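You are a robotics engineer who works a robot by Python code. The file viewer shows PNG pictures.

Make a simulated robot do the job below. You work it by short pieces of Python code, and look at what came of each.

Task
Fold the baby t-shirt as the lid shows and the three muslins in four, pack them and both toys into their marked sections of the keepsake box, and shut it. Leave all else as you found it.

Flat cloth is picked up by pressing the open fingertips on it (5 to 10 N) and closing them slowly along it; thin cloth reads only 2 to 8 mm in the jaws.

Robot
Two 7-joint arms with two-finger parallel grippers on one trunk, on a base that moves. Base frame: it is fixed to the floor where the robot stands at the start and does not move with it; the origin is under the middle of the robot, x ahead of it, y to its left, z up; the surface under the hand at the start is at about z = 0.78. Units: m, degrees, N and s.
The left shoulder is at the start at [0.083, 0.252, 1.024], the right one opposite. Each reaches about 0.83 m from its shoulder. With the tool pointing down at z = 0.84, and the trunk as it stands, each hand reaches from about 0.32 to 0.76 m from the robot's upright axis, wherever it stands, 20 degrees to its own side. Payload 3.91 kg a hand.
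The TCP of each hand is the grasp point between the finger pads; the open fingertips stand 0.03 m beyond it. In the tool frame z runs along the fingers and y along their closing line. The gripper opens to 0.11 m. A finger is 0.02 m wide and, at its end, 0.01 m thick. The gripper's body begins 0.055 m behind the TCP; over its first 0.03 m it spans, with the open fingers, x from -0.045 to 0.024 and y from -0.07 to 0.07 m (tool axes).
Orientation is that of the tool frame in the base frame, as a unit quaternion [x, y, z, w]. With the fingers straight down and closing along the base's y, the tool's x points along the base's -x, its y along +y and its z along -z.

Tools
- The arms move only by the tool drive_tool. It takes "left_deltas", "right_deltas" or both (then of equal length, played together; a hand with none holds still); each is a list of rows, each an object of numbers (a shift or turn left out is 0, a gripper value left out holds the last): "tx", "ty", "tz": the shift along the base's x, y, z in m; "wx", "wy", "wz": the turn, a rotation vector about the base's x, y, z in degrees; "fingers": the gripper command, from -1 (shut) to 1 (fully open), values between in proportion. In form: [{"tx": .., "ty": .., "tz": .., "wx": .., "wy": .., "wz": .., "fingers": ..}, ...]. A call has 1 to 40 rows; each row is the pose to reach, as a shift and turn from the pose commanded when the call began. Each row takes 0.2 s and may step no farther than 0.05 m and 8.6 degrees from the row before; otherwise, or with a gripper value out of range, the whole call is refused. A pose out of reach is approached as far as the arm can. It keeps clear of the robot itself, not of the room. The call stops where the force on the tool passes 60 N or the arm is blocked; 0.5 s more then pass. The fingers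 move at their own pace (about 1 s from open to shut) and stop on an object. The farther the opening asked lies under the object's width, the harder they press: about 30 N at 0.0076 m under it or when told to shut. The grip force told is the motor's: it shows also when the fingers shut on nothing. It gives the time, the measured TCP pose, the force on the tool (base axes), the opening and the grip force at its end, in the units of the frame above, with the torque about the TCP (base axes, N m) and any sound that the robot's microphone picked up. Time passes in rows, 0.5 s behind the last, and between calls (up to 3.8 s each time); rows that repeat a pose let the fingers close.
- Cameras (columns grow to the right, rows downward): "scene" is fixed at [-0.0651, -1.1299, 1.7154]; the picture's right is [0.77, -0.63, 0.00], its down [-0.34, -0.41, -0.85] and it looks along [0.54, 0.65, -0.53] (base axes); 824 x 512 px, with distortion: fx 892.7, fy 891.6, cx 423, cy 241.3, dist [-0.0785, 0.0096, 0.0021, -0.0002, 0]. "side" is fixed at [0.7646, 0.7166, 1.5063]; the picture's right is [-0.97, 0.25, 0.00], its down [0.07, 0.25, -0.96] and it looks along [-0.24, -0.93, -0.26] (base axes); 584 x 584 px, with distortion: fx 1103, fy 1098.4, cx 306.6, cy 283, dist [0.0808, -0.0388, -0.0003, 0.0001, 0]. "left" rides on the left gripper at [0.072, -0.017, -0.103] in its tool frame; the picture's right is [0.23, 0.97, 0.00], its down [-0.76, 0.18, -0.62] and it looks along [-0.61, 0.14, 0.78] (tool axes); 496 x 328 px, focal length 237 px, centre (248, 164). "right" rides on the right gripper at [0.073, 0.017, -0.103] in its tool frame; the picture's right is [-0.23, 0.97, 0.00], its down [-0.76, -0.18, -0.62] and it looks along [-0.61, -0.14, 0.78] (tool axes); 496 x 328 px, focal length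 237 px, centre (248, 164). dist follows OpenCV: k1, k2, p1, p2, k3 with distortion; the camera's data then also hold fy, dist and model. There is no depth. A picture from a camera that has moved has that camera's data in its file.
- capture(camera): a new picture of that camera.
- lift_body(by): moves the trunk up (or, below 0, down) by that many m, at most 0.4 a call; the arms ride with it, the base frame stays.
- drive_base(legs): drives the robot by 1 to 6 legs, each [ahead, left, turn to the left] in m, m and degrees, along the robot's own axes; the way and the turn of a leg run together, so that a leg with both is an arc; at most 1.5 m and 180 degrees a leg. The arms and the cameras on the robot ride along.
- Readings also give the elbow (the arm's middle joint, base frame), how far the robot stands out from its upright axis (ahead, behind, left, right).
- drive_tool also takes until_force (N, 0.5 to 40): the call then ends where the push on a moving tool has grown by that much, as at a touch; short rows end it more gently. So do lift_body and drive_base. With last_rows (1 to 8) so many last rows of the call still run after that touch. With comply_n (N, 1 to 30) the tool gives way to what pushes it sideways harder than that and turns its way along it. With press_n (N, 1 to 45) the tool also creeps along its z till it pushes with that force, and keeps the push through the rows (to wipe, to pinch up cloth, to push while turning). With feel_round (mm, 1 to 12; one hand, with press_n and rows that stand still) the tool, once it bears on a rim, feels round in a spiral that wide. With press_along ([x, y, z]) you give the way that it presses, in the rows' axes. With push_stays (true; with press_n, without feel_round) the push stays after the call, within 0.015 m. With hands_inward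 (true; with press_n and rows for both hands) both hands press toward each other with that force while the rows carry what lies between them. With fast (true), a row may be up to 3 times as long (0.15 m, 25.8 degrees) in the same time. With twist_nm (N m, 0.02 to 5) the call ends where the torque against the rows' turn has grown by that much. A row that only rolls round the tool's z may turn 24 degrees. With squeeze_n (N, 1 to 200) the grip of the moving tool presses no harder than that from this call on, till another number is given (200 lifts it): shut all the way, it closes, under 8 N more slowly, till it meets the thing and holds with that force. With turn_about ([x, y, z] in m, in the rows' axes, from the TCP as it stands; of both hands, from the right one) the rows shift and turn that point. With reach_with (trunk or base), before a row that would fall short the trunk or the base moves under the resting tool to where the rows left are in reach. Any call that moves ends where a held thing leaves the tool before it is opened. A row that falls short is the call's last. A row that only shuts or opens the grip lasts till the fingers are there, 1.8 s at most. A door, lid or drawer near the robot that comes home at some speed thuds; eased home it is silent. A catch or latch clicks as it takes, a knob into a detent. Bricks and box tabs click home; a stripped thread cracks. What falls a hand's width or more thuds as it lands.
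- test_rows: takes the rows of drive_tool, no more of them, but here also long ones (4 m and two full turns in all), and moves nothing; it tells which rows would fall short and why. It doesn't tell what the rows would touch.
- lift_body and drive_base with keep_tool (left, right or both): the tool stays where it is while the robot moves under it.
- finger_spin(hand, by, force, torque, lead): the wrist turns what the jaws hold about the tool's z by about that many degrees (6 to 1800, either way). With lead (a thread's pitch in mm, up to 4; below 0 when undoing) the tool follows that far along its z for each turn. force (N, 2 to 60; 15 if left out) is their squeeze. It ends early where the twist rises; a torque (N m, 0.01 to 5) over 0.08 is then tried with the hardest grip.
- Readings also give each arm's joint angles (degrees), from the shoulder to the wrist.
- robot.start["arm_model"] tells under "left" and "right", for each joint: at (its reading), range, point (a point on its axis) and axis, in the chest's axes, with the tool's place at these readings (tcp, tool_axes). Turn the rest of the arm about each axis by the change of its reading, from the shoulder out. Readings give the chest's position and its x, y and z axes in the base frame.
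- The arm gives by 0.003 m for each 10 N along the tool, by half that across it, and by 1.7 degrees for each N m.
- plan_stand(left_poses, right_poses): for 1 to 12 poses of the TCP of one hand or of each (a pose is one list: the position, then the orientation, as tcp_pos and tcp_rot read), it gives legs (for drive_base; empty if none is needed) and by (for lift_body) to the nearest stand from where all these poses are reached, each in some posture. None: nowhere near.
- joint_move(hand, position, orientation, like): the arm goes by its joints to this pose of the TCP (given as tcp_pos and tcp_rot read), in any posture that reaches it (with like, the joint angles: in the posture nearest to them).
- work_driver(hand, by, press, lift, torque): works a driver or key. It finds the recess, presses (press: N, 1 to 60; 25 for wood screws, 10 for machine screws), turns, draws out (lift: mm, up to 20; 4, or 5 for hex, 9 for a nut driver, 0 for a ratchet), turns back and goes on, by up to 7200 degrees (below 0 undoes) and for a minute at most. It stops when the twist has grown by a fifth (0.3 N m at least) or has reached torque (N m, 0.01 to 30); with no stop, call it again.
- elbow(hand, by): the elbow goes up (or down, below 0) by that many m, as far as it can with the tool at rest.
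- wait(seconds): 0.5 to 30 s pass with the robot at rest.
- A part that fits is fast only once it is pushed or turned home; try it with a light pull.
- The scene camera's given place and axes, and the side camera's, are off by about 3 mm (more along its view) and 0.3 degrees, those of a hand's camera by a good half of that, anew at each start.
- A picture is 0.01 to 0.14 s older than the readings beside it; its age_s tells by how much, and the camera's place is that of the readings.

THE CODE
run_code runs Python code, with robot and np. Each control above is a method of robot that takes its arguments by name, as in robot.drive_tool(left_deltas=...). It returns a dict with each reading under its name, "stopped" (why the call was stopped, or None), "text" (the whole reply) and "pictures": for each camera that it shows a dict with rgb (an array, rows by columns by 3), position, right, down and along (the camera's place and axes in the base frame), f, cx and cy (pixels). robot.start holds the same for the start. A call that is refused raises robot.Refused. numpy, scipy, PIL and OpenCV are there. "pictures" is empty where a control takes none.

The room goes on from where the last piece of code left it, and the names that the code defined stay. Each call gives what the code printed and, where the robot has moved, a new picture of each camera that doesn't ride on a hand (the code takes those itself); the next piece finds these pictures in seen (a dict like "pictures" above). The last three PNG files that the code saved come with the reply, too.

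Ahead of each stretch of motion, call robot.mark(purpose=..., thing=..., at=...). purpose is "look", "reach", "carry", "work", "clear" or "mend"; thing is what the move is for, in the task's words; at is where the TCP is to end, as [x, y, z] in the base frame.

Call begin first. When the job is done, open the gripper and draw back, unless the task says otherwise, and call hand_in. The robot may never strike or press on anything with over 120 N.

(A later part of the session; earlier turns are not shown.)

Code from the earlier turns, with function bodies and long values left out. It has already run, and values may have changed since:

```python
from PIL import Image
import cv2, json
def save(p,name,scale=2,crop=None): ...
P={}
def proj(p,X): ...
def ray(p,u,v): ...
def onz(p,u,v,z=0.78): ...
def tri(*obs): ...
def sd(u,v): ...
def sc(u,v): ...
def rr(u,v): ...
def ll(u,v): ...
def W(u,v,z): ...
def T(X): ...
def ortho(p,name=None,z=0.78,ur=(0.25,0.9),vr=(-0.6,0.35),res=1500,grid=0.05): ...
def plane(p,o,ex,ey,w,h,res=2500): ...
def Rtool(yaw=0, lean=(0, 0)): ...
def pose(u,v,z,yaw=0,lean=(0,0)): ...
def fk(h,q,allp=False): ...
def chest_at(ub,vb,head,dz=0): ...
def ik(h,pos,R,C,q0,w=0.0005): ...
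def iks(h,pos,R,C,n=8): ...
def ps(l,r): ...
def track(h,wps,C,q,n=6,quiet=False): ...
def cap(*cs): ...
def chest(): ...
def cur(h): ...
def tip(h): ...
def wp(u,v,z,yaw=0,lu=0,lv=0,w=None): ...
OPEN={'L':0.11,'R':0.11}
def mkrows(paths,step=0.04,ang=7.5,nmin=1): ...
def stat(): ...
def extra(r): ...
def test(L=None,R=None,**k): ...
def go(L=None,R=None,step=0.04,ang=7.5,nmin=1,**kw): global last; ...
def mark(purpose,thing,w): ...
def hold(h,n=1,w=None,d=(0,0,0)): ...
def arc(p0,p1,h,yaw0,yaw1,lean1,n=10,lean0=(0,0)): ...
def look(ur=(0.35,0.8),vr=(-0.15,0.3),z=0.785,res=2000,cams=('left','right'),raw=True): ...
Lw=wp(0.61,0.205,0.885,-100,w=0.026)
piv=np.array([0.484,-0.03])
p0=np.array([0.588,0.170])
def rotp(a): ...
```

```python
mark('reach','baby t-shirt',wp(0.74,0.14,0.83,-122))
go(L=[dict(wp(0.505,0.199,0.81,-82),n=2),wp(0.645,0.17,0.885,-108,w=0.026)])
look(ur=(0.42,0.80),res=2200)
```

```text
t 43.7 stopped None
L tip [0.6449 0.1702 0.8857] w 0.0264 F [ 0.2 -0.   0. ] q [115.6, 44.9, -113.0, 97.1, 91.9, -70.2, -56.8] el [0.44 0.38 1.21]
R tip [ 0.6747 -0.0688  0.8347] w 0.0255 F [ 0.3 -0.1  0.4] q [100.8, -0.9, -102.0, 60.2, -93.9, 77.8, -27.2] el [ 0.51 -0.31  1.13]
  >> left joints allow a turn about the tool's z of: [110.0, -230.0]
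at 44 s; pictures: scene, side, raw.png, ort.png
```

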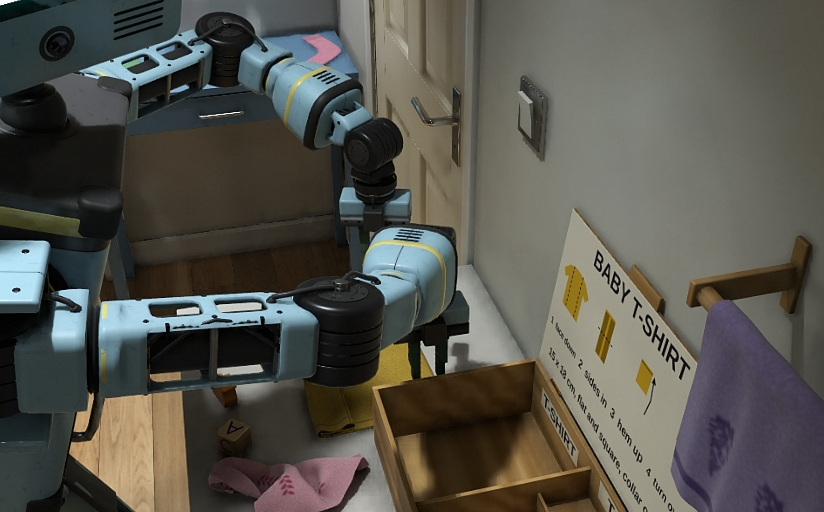

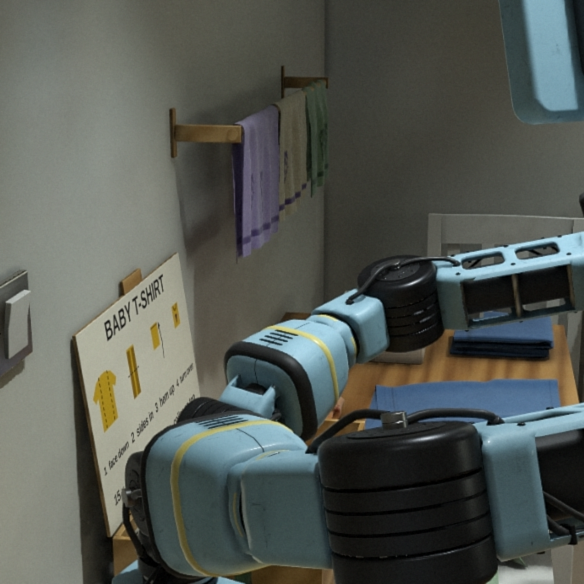

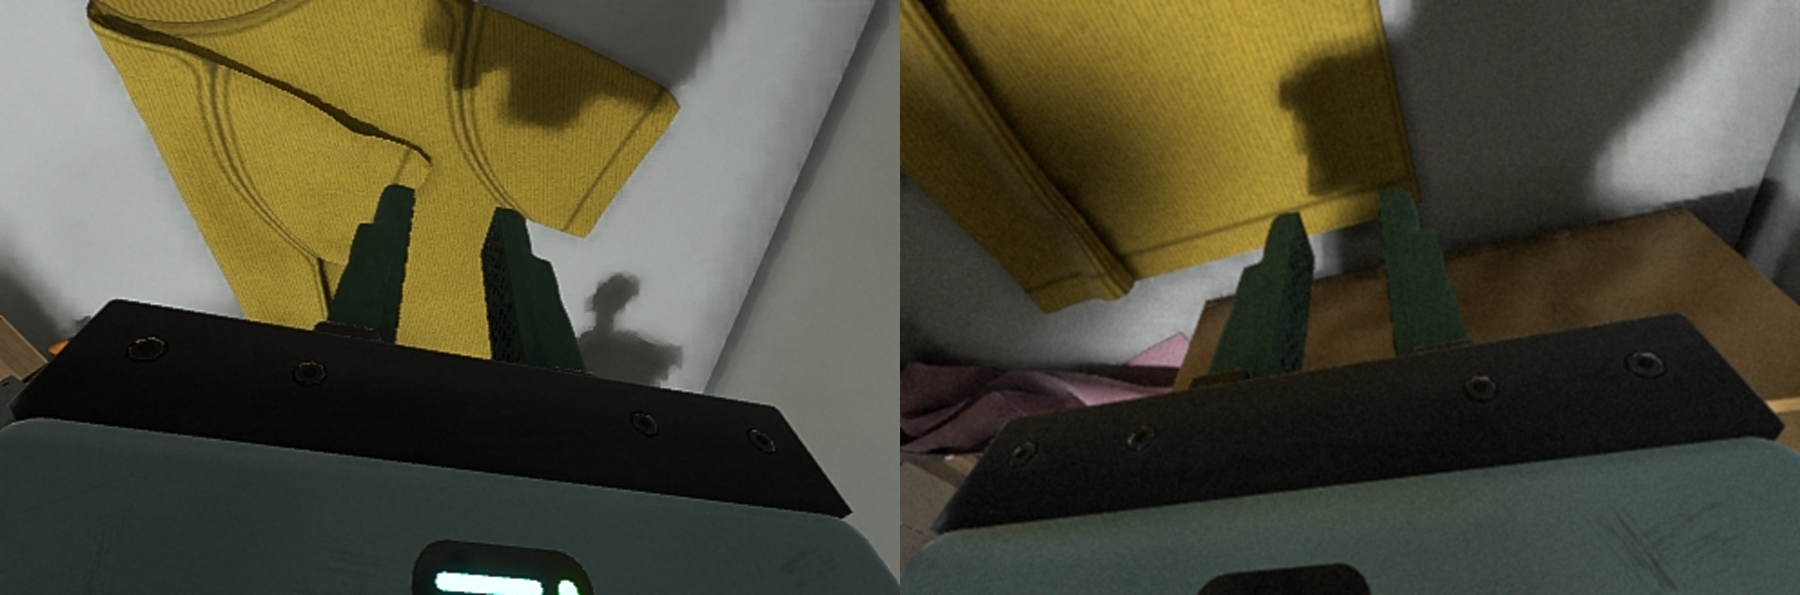

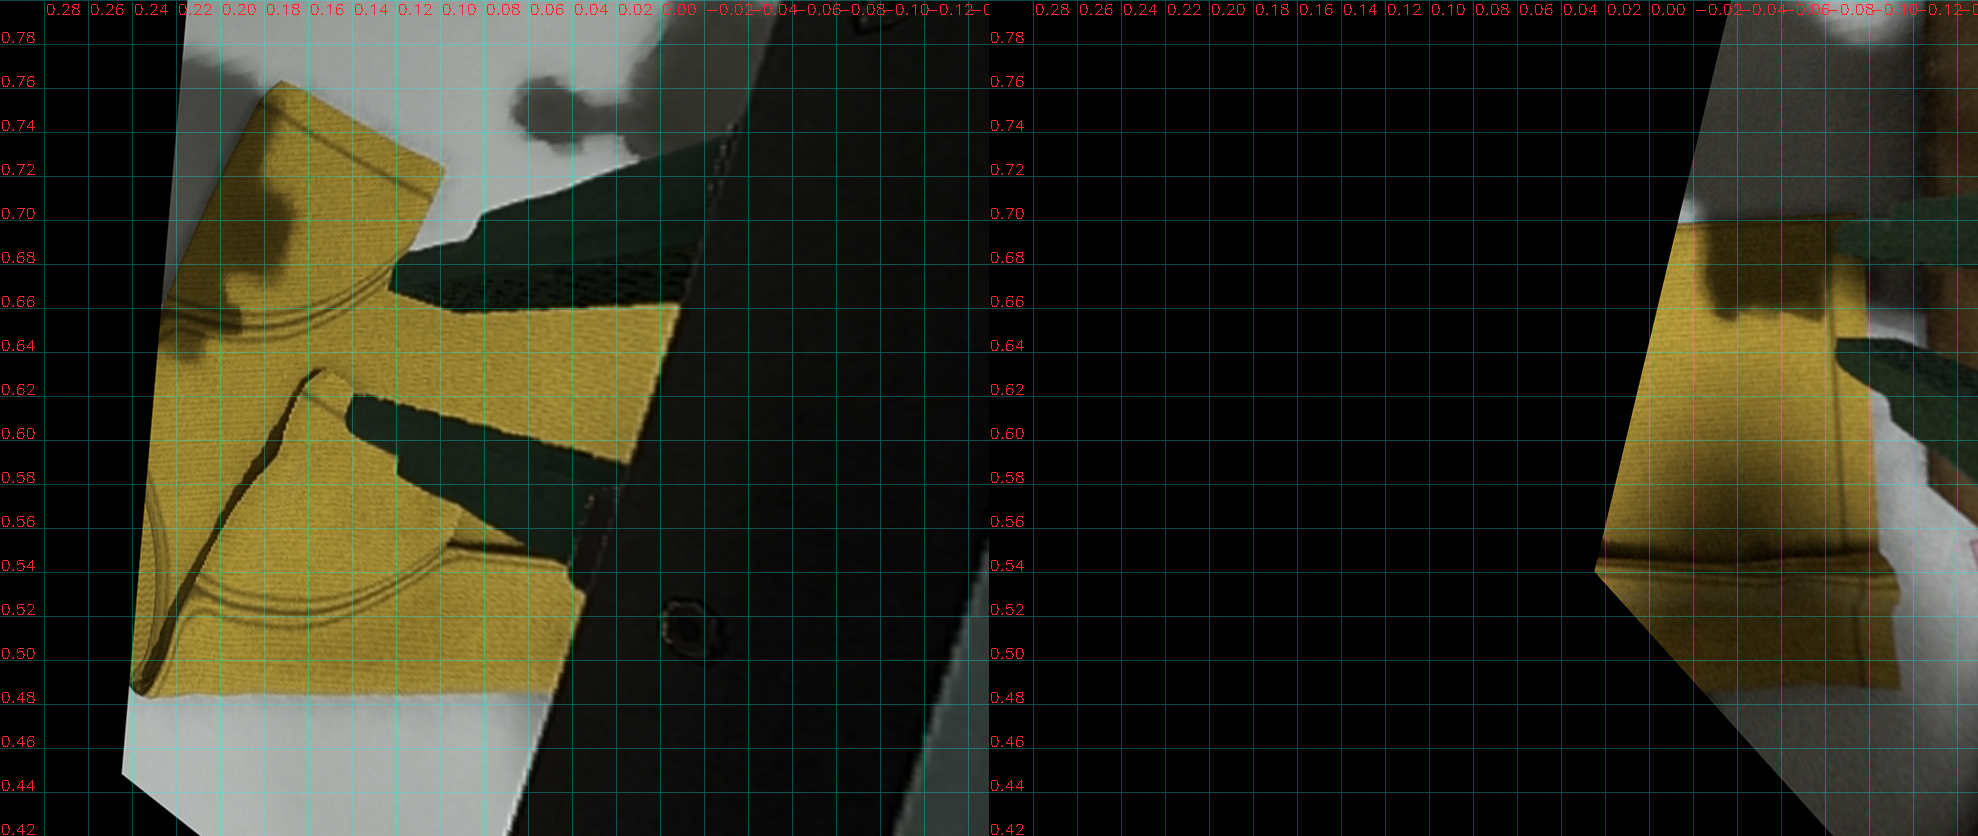

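```python
Lg=wp(0.730,0.147,0.7865,-119.3,w=0.025);Rg=wp(0.685,-0.066,0.7865,-90,0,0,w=0.025)
mark('reach','baby t-shirt',Lg)
go(L=[wp(0.725,0.149,0.82,-119.3,w=0.026),dict(Lg,n=3,w=0.026)],R=[wp(0.684,-0.066,0.82,-90,w=0.026),dict(Rg,n=3,w=0.026)])
def pinch(dirs,press=6,n0=3,nc=6,shift=0.011):
    # dirs: hand -> unit (u,v) along which the TCP shifts while closing (or None)
    kw={}
    for h,d in dirs.items():
        d=np.array([0,0] if d is None else d,float)*shift;w0=OPEN[h];p=[hold(h,n0)]
        for i in range(1,nc+3):
            s=min(1,i/nc);ww=w0*(1-np.clip((i-1)/nc,0,1))
            p.append(hold(h,1,ww,(d[0]*s,d[1]*s,0)))
        kw[h]=p
    return go(**kw,press_n=press)
cap('left','right');Image.fromarray(np.hstack([cv2.resize(P[c]['rgb'],(900,595),interpolation=cv2.INTER_CUBIC) for c in ('left','right')])).save('pre.png')
```

```text
t 45.3 stopped None
L tip [0.7301 0.1464 0.7866] w 0.0264 F [ 0.   0.1 -0.1] q [101.5, 26.6, -111.1, 63.0, 94.1, -64.4, -82.2] el [0.49 0.29 1.14]
R tip [ 0.6853 -0.0655  0.7866] w 0.0255 F [-0.  -0.1  0.2] q [95.3, -3.0, -102.2, 51.6, -94.8, 71.9, -33.6] el [ 0.5  -0.29  1.1 ]
  >> left joints allow a turn about the tool's z of: [90.0, -260.0]
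  >> right joints allow a turn about the tool's z of: [200.0, -130.0]
at 45 s; pictures: scene, side, pre.png
```

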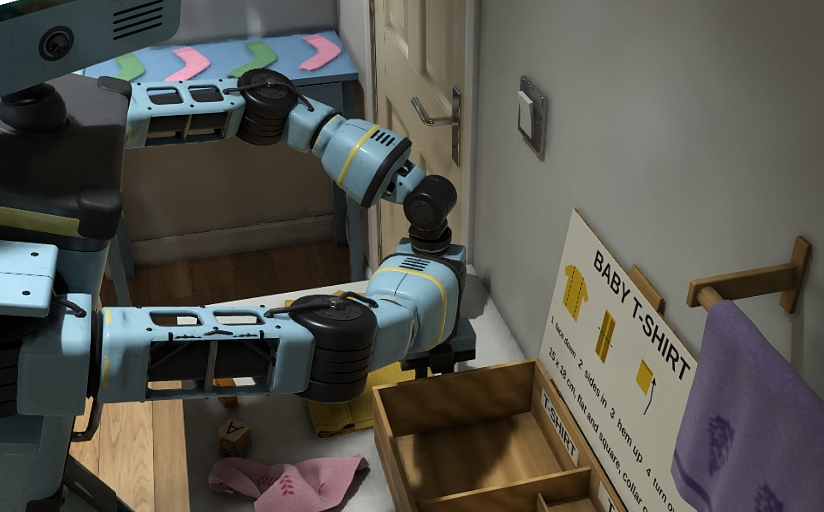

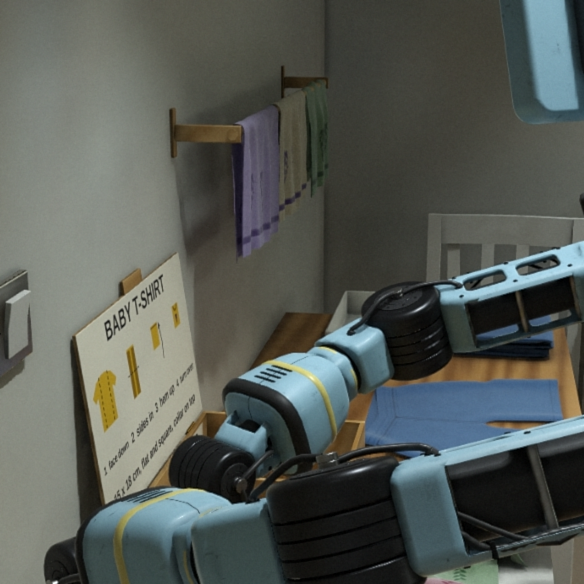

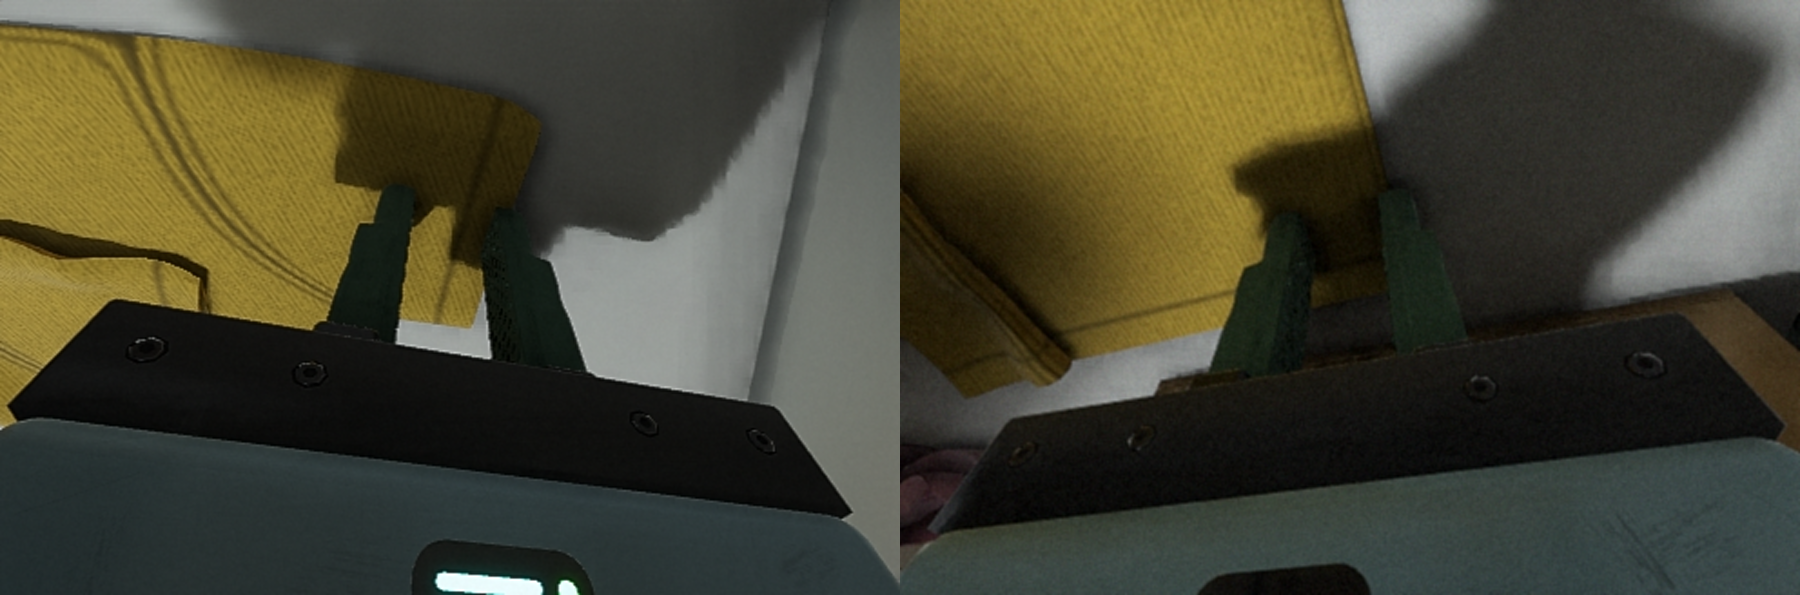

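```python
def pinch(dirs,press=6,n0=3,nc=6,shift=0.011,off={}):
    kw={}
    for h,d in dirs.items():
        d=np.array([0,0] if d is None else d,float)*shift;w0=OPEN[h];o=np.array(off.get(h,(0,0)),float)
        p=[hold(h,1,None,(o[0],o[1],0)),hold(h,n0-1,None,(o[0],o[1],0))]
        for i in range(1,nc+3):
            s=min(1,i/nc);ww=w0*(1-np.clip((i-1)/nc,0,1))
            p.append(hold(h,1,ww,(o[0]+d[0]*s,o[1]+d[1]*s,0)))
        kw[h]=p
    return go(**kw,press_n=press)
mark('work','baby t-shirt',wp(0.72,0.152,0.783,-119.3))
pinch({'L':(-0.872,0.49),'R':(-1,0)},press=7,n0=4,off={'R':(-0.002,0)})
look(ur=(0.42,0.80),res=2200)
```

```text
t 52.7 stopped None
L tip [0.7216 0.1511 0.7831] w 0.0037 F [-0.1 -1.   6.9] q [101.2, 28.5, -110.9, 65.6, 93.0, -63.7, -81.3] el [0.49 0.3  1.14]
R tip [ 0.6722 -0.0655  0.785 ] w 0.0026 F [-0.  -0.7  7.3] q [95.4, -1.2, -102.8, 56.7, -96.0, 71.3, -29.8] el [ 0.5 -0.3  1.1]
  >> left_mean force: [-0.43, -0.81, 6.92]
  >> right_mean force: [-0.24, -0.64, 6.95]
  >> left joints allow a turn about the tool's z of: [90.0, -250.0]
  >> right joints allow a turn about the tool's z of: [200.0, -140.0]
at 53 s; pictures: scene, side, raw.png, ort.png
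```

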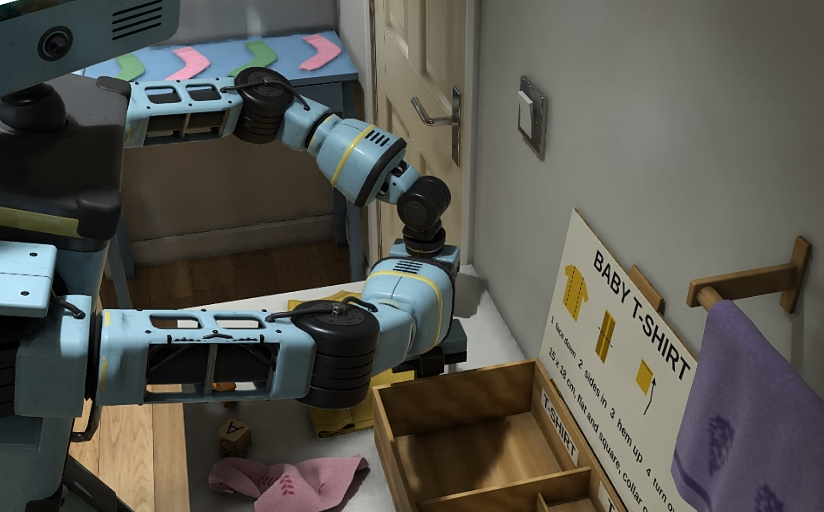

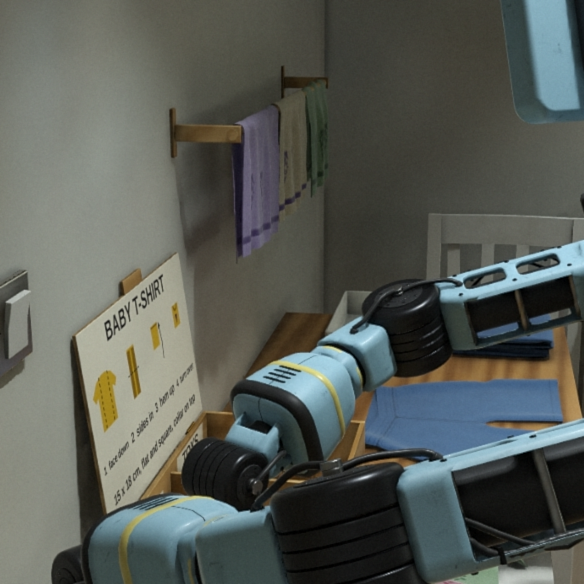

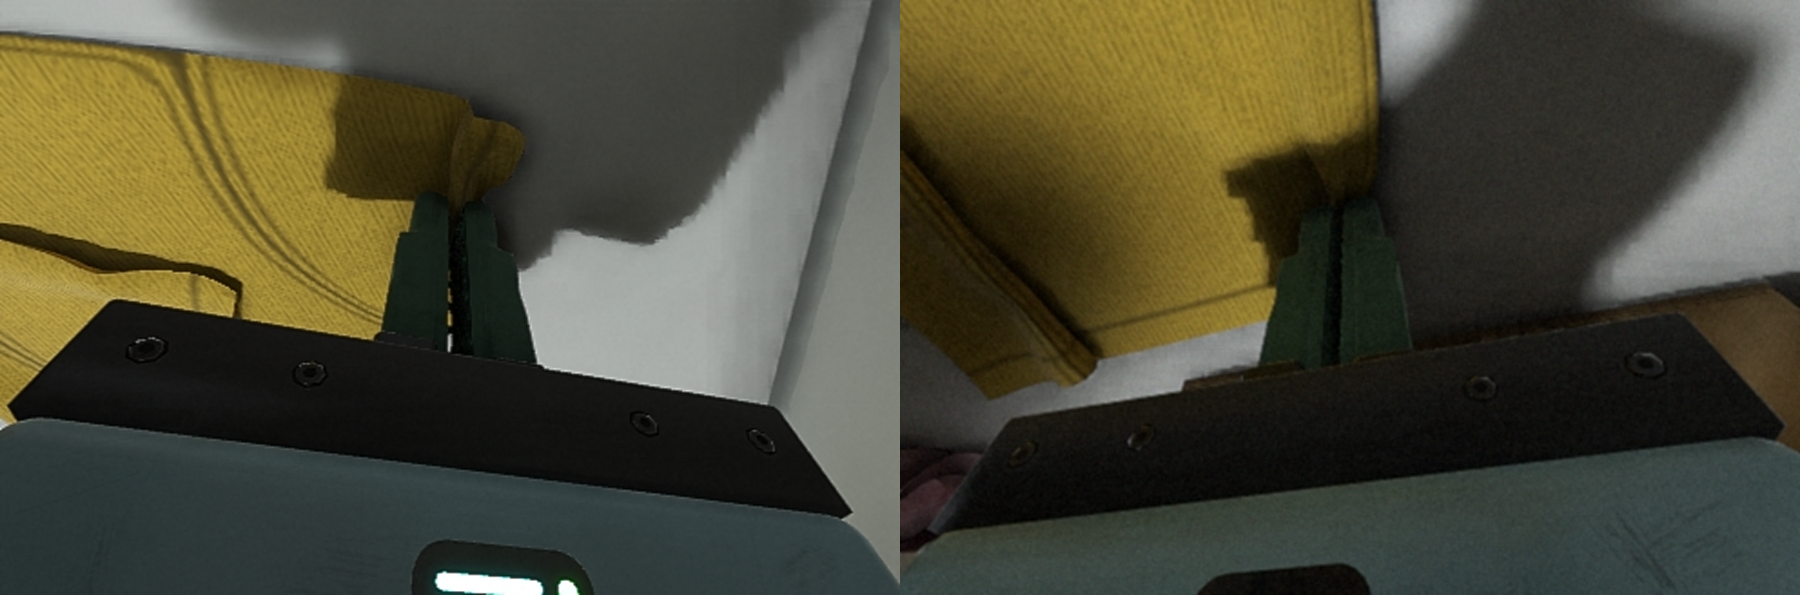

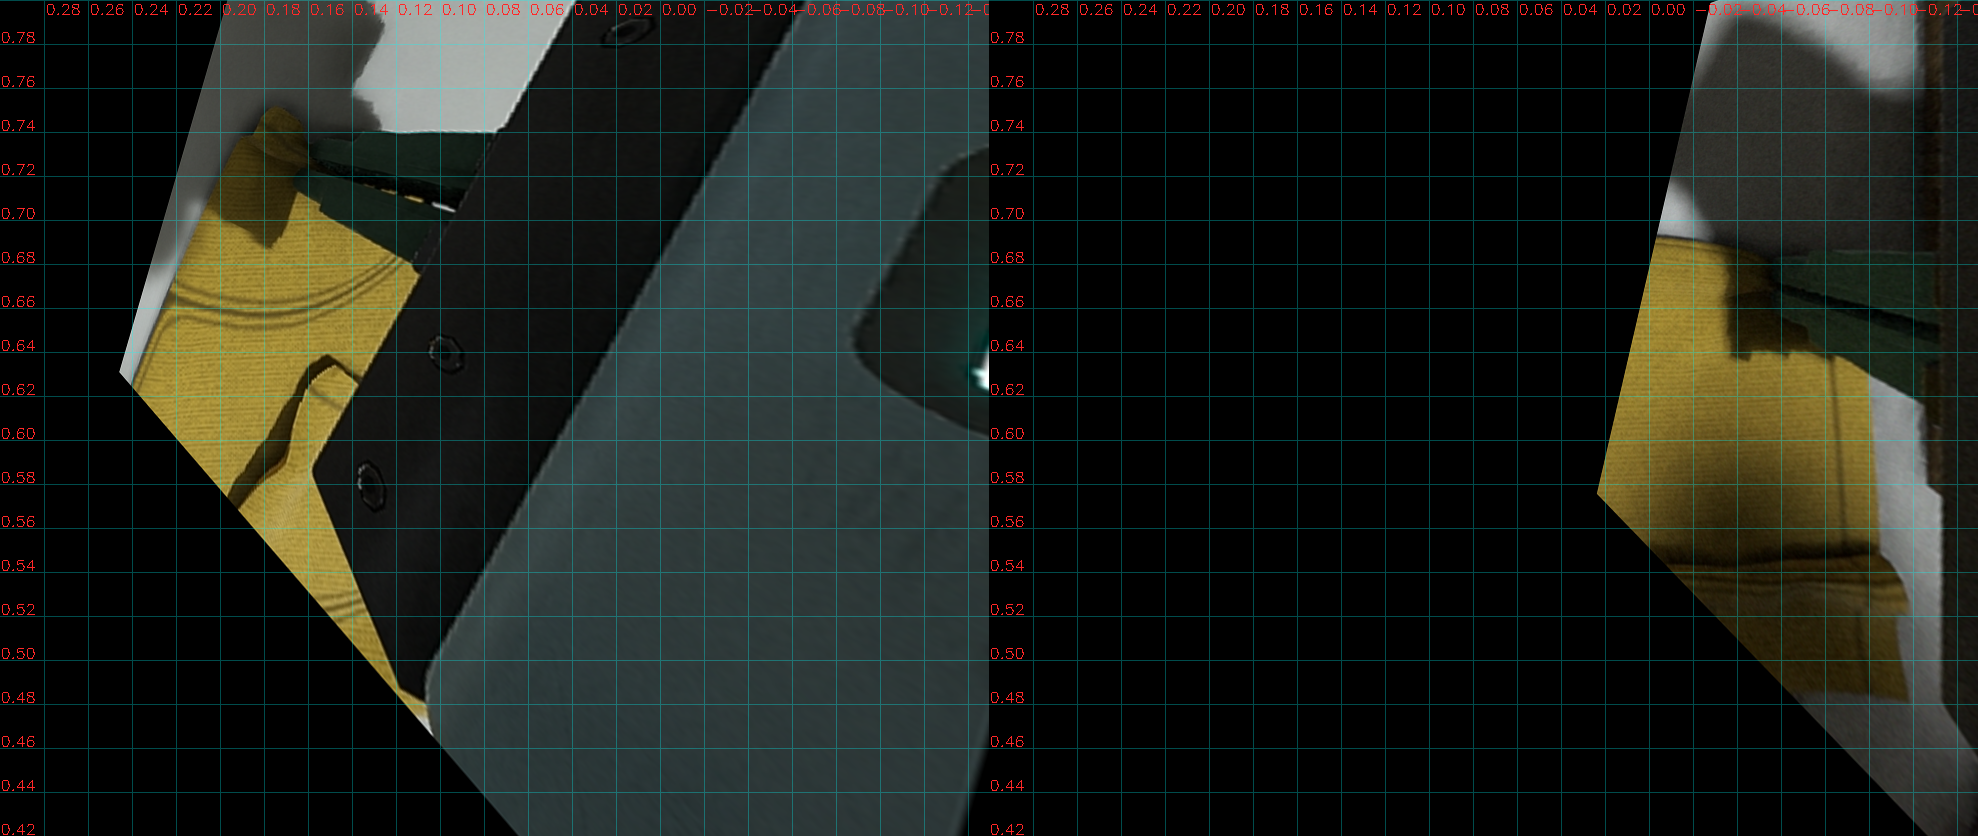

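```python
La=arc(tip('L'),(0.549,0.150,0.805),0.07,-119.3,-70,(-30,-3),n=13)
Ra=arc(tip('R'),(0.603,-0.066,0.802),0.024,-90,-90,(-32,4),n=13)
mark('work','baby t-shirt',La[-1])
go(L=La,R=Ra,ang=8.3)
look(ur=(0.42,0.80),res=2200,z=0.788)
```

```text
t 55.9 stopped None
L tip [0.5473 0.1507 0.8018] w 0.0035 F [ 0.2 -0.4  0.4] q [96.1, 52.9, -118.5, 130.0, 23.9, -71.4, 28.0] el [0.4  0.41 1.13]
R tip [ 0.603  -0.0662  0.7987] w 0.0024 F [ 0.8  1.1 -1. ] q [100.9, 1.8, -118.1, 97.2, -135.3, 76.8, 21.6] el [ 0.51 -0.32  1.13]
  >> left joints allow a turn about the tool's z of: [220.0, -240.0]
  >> right joints allow a turn about the tool's z of: [180.0, -120.0]
at 56 s; pictures: scene, side, raw.png, ort.png
```

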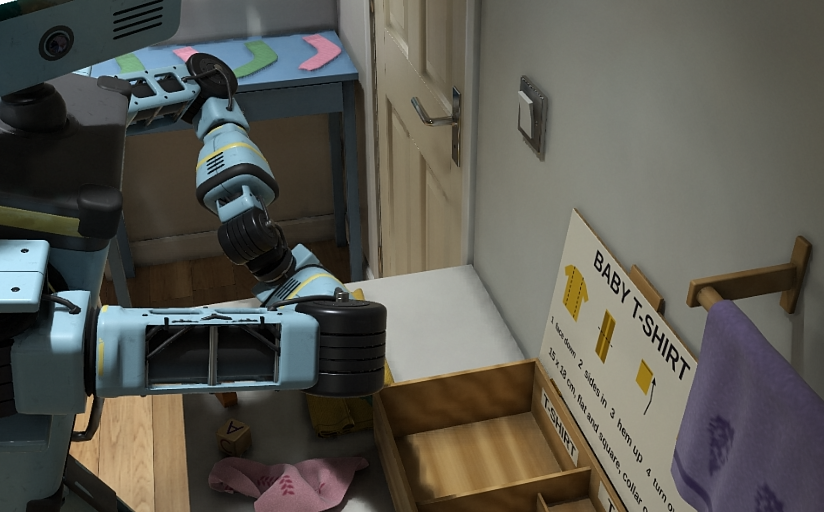

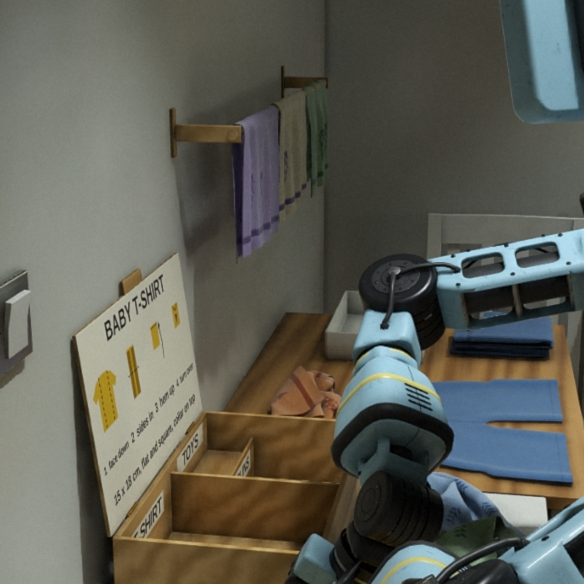

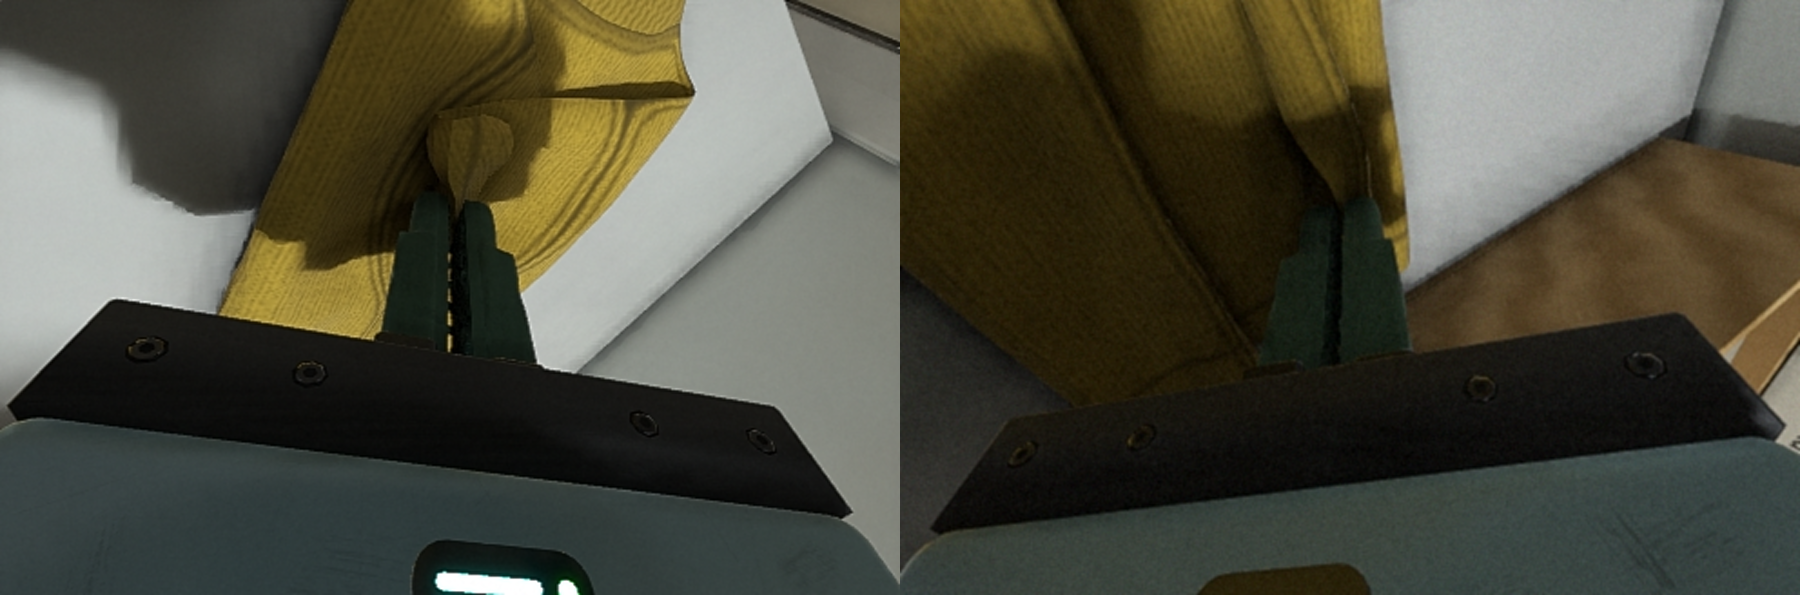

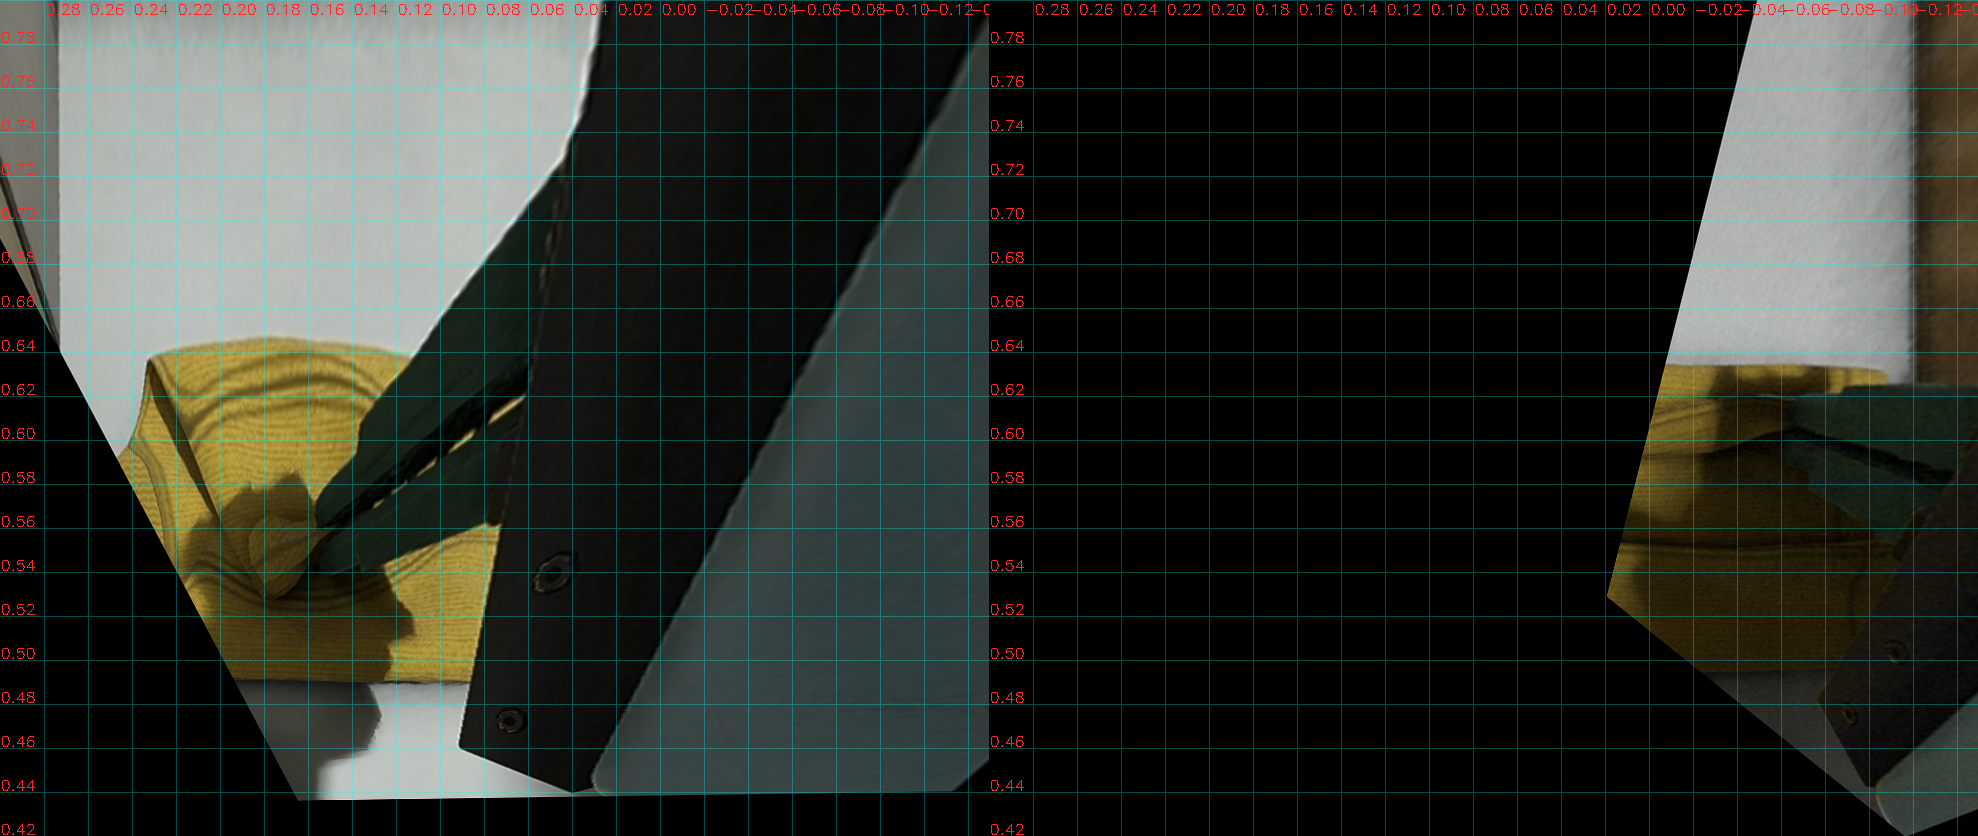

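```python
def layoff(root,z0,ztop,f,yaw,lam0,lv=0,w=0.022,s_end=0.019):
    f=np.array(f,float);out=[]
    def c(s,zc,lam,n):
        l=np.radians(lam);p=np.array(root)+f*(s+w/2*np.cos(l))
        return dict(wp(p[0],p[1],zc-w/2*np.sin(l),yaw,lam*f[0],lam*f[1]+lv,w=w),n=n)
    out.append(dict(wp(root[0],root[1],z0,yaw,lam0*f[0],lam0*f[1]+lv,w=w),n=3))
    out+=[c(0.002,z0+0.006,lam0/2,2),c(0.012,z0-0.002,2,2),c(s_end,ztop,-8,3),c(s_end,ztop+0.03,-8,2)]
    return out
Lp=[hold('L',2)]+layoff((0.547,0.151),0.804,0.7925,(-0.94,-0.34),-70,30,lv=4)
Rp=[dict(wp(0.615,-0.066,0.800,-90,-32,4),n=2)]+layoff((0.615,-0.066),0.800,0.7905,(-1,0),-90,32,lv=4)
Lp.append(wp(0.55,0.19,0.90,-85,0,0,w=0.026));Rp.append(wp(0.56,-0.05,0.88,-90,0,2,w=0.026))
mark('work','baby t-shirt',Lp[4])
go(L=Lp,R=Rp,ang=8.4)
look(ur=(0.42,0.72),res=2200,z=0.788)
```

```text
t 59.9 stopped None
L tip [0.55   0.1902 0.8998] w 0.026 F [-0.2 -0.1 -0.1] q [115.4, 58.9, -110.4, 119.8, 84.2, -74.9, -23.4] el [0.38 0.43 1.2 ]
R tip [ 0.5593 -0.0501  0.8795] w 0.0249 F [ 0.1 -0.   0.4] q [105.6, 5.2, -101.2, 91.8, -95.1, 80.7, -2.8] el [ 0.52 -0.34  1.16]
  >> left joints allow a turn about the tool's z of: [140.0, -190.0]
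  >> right joints allow a turn about the tool's z of: [190.0, -170.0]
at 60 s; pictures: scene, side, raw.png, ort.png
```

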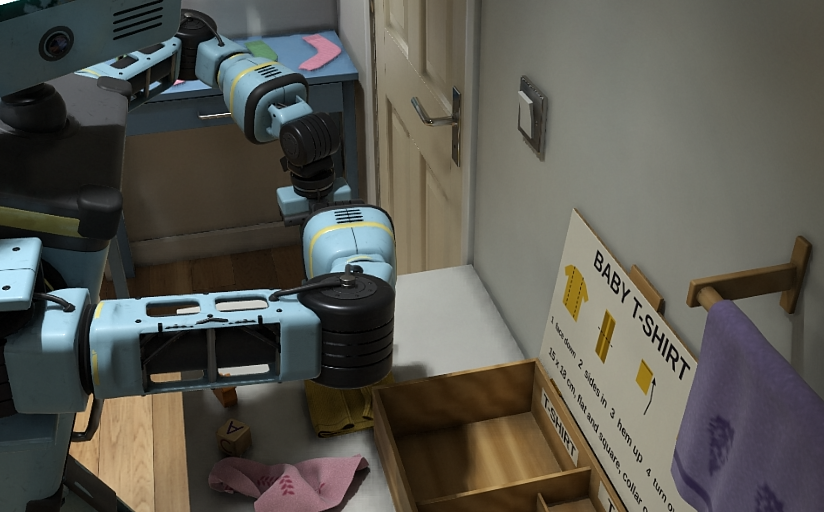

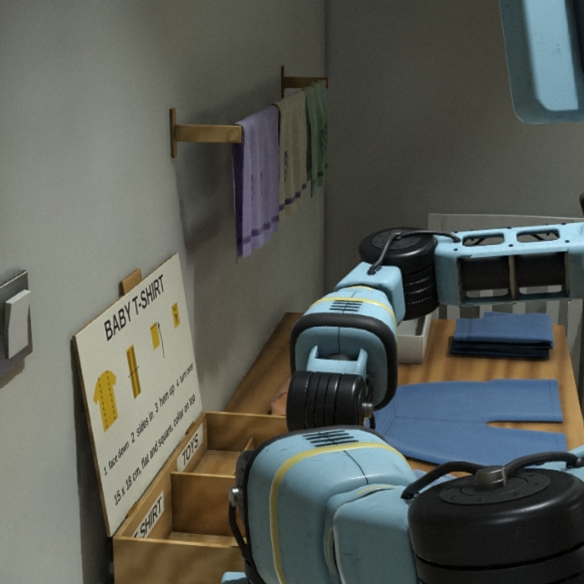

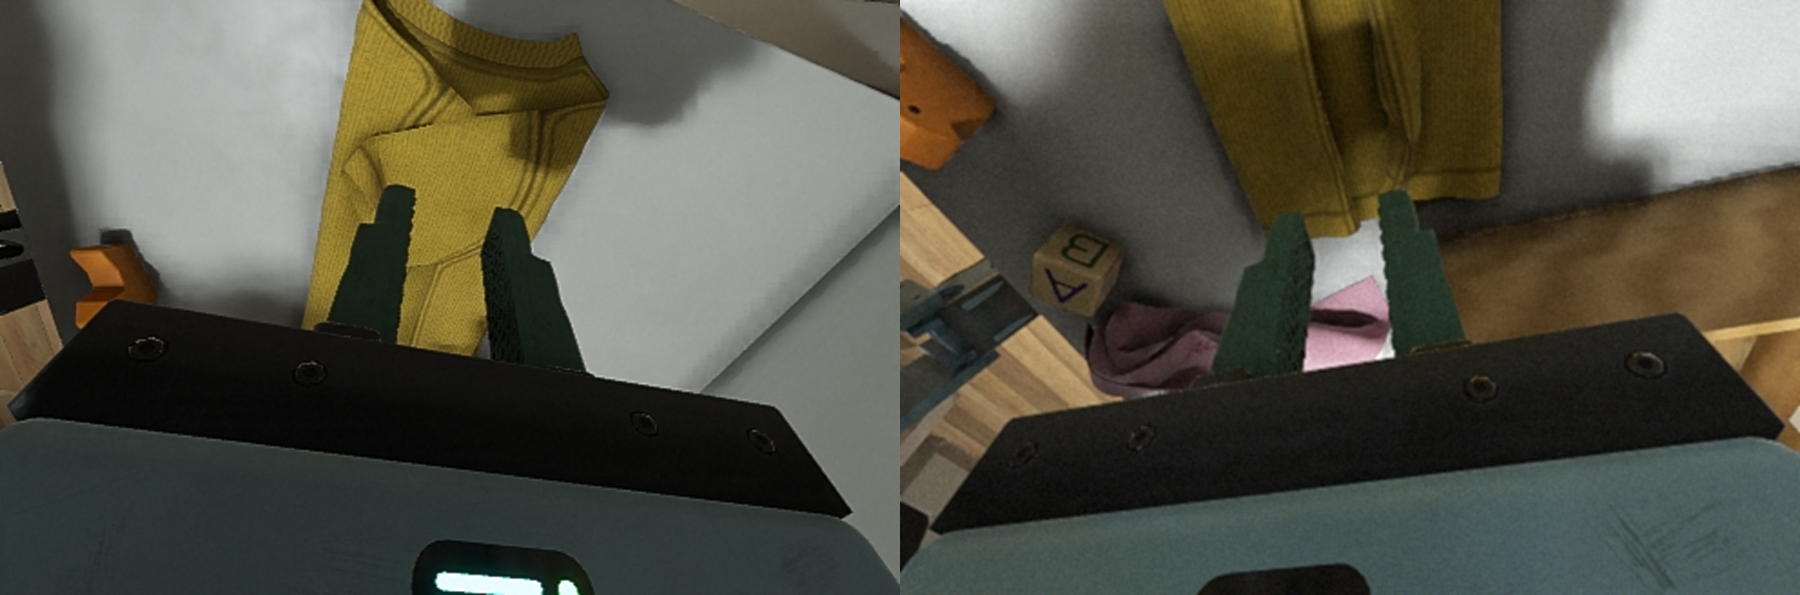

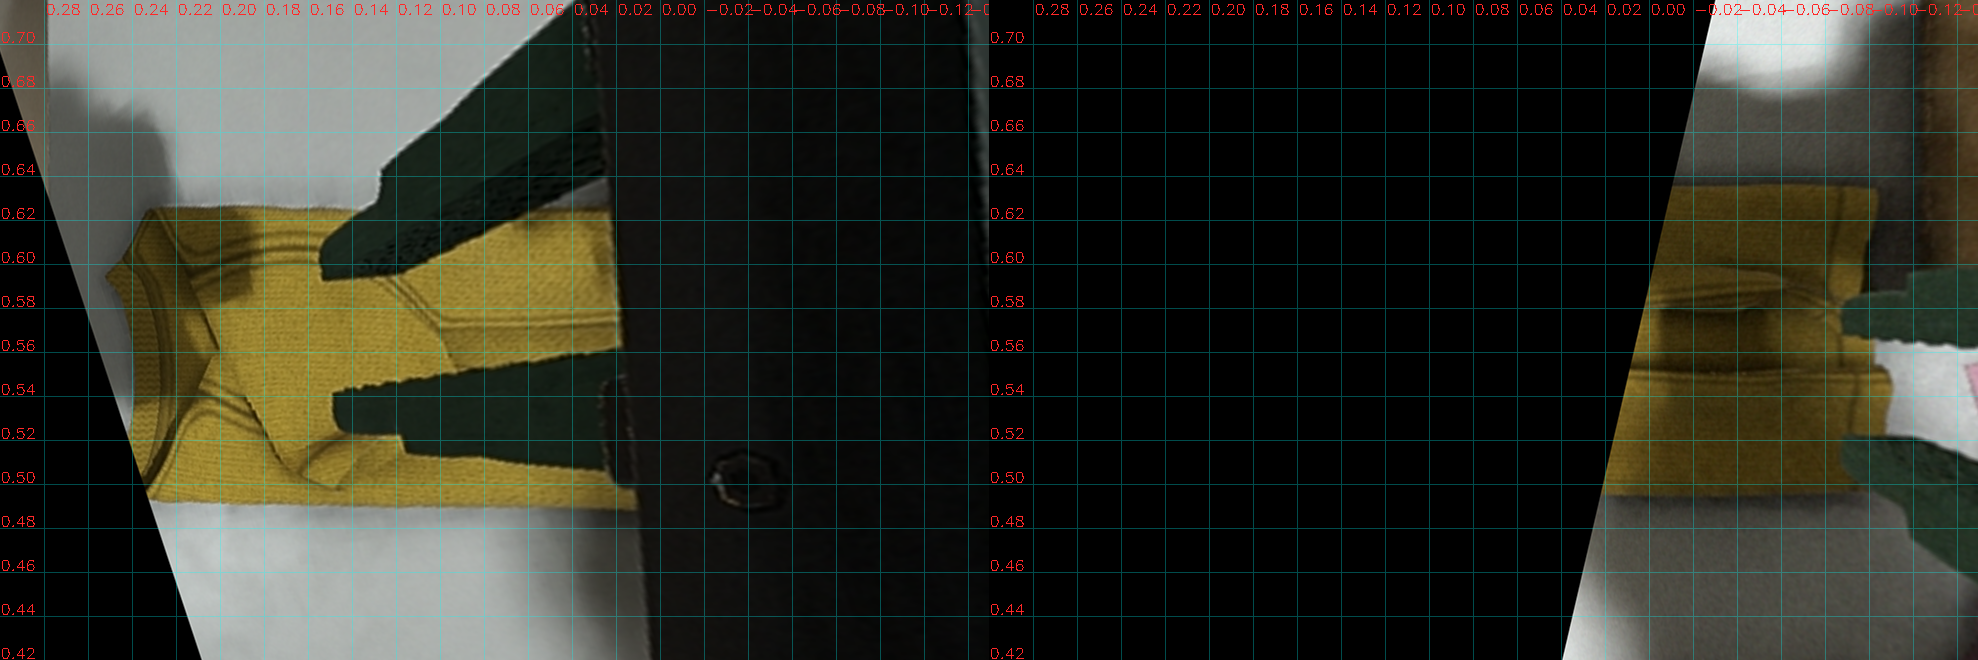

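```python
save(P['left'],'l.png',5,crop=(140,0,360,200));save(P['right'],'r.png',6,crop=(140,0,350,150));save(seen['scene'],'s.png',8,crop=(290,370,400,450))
```

```text
at 60 s; pictures: l.png, r.png, s.png
```

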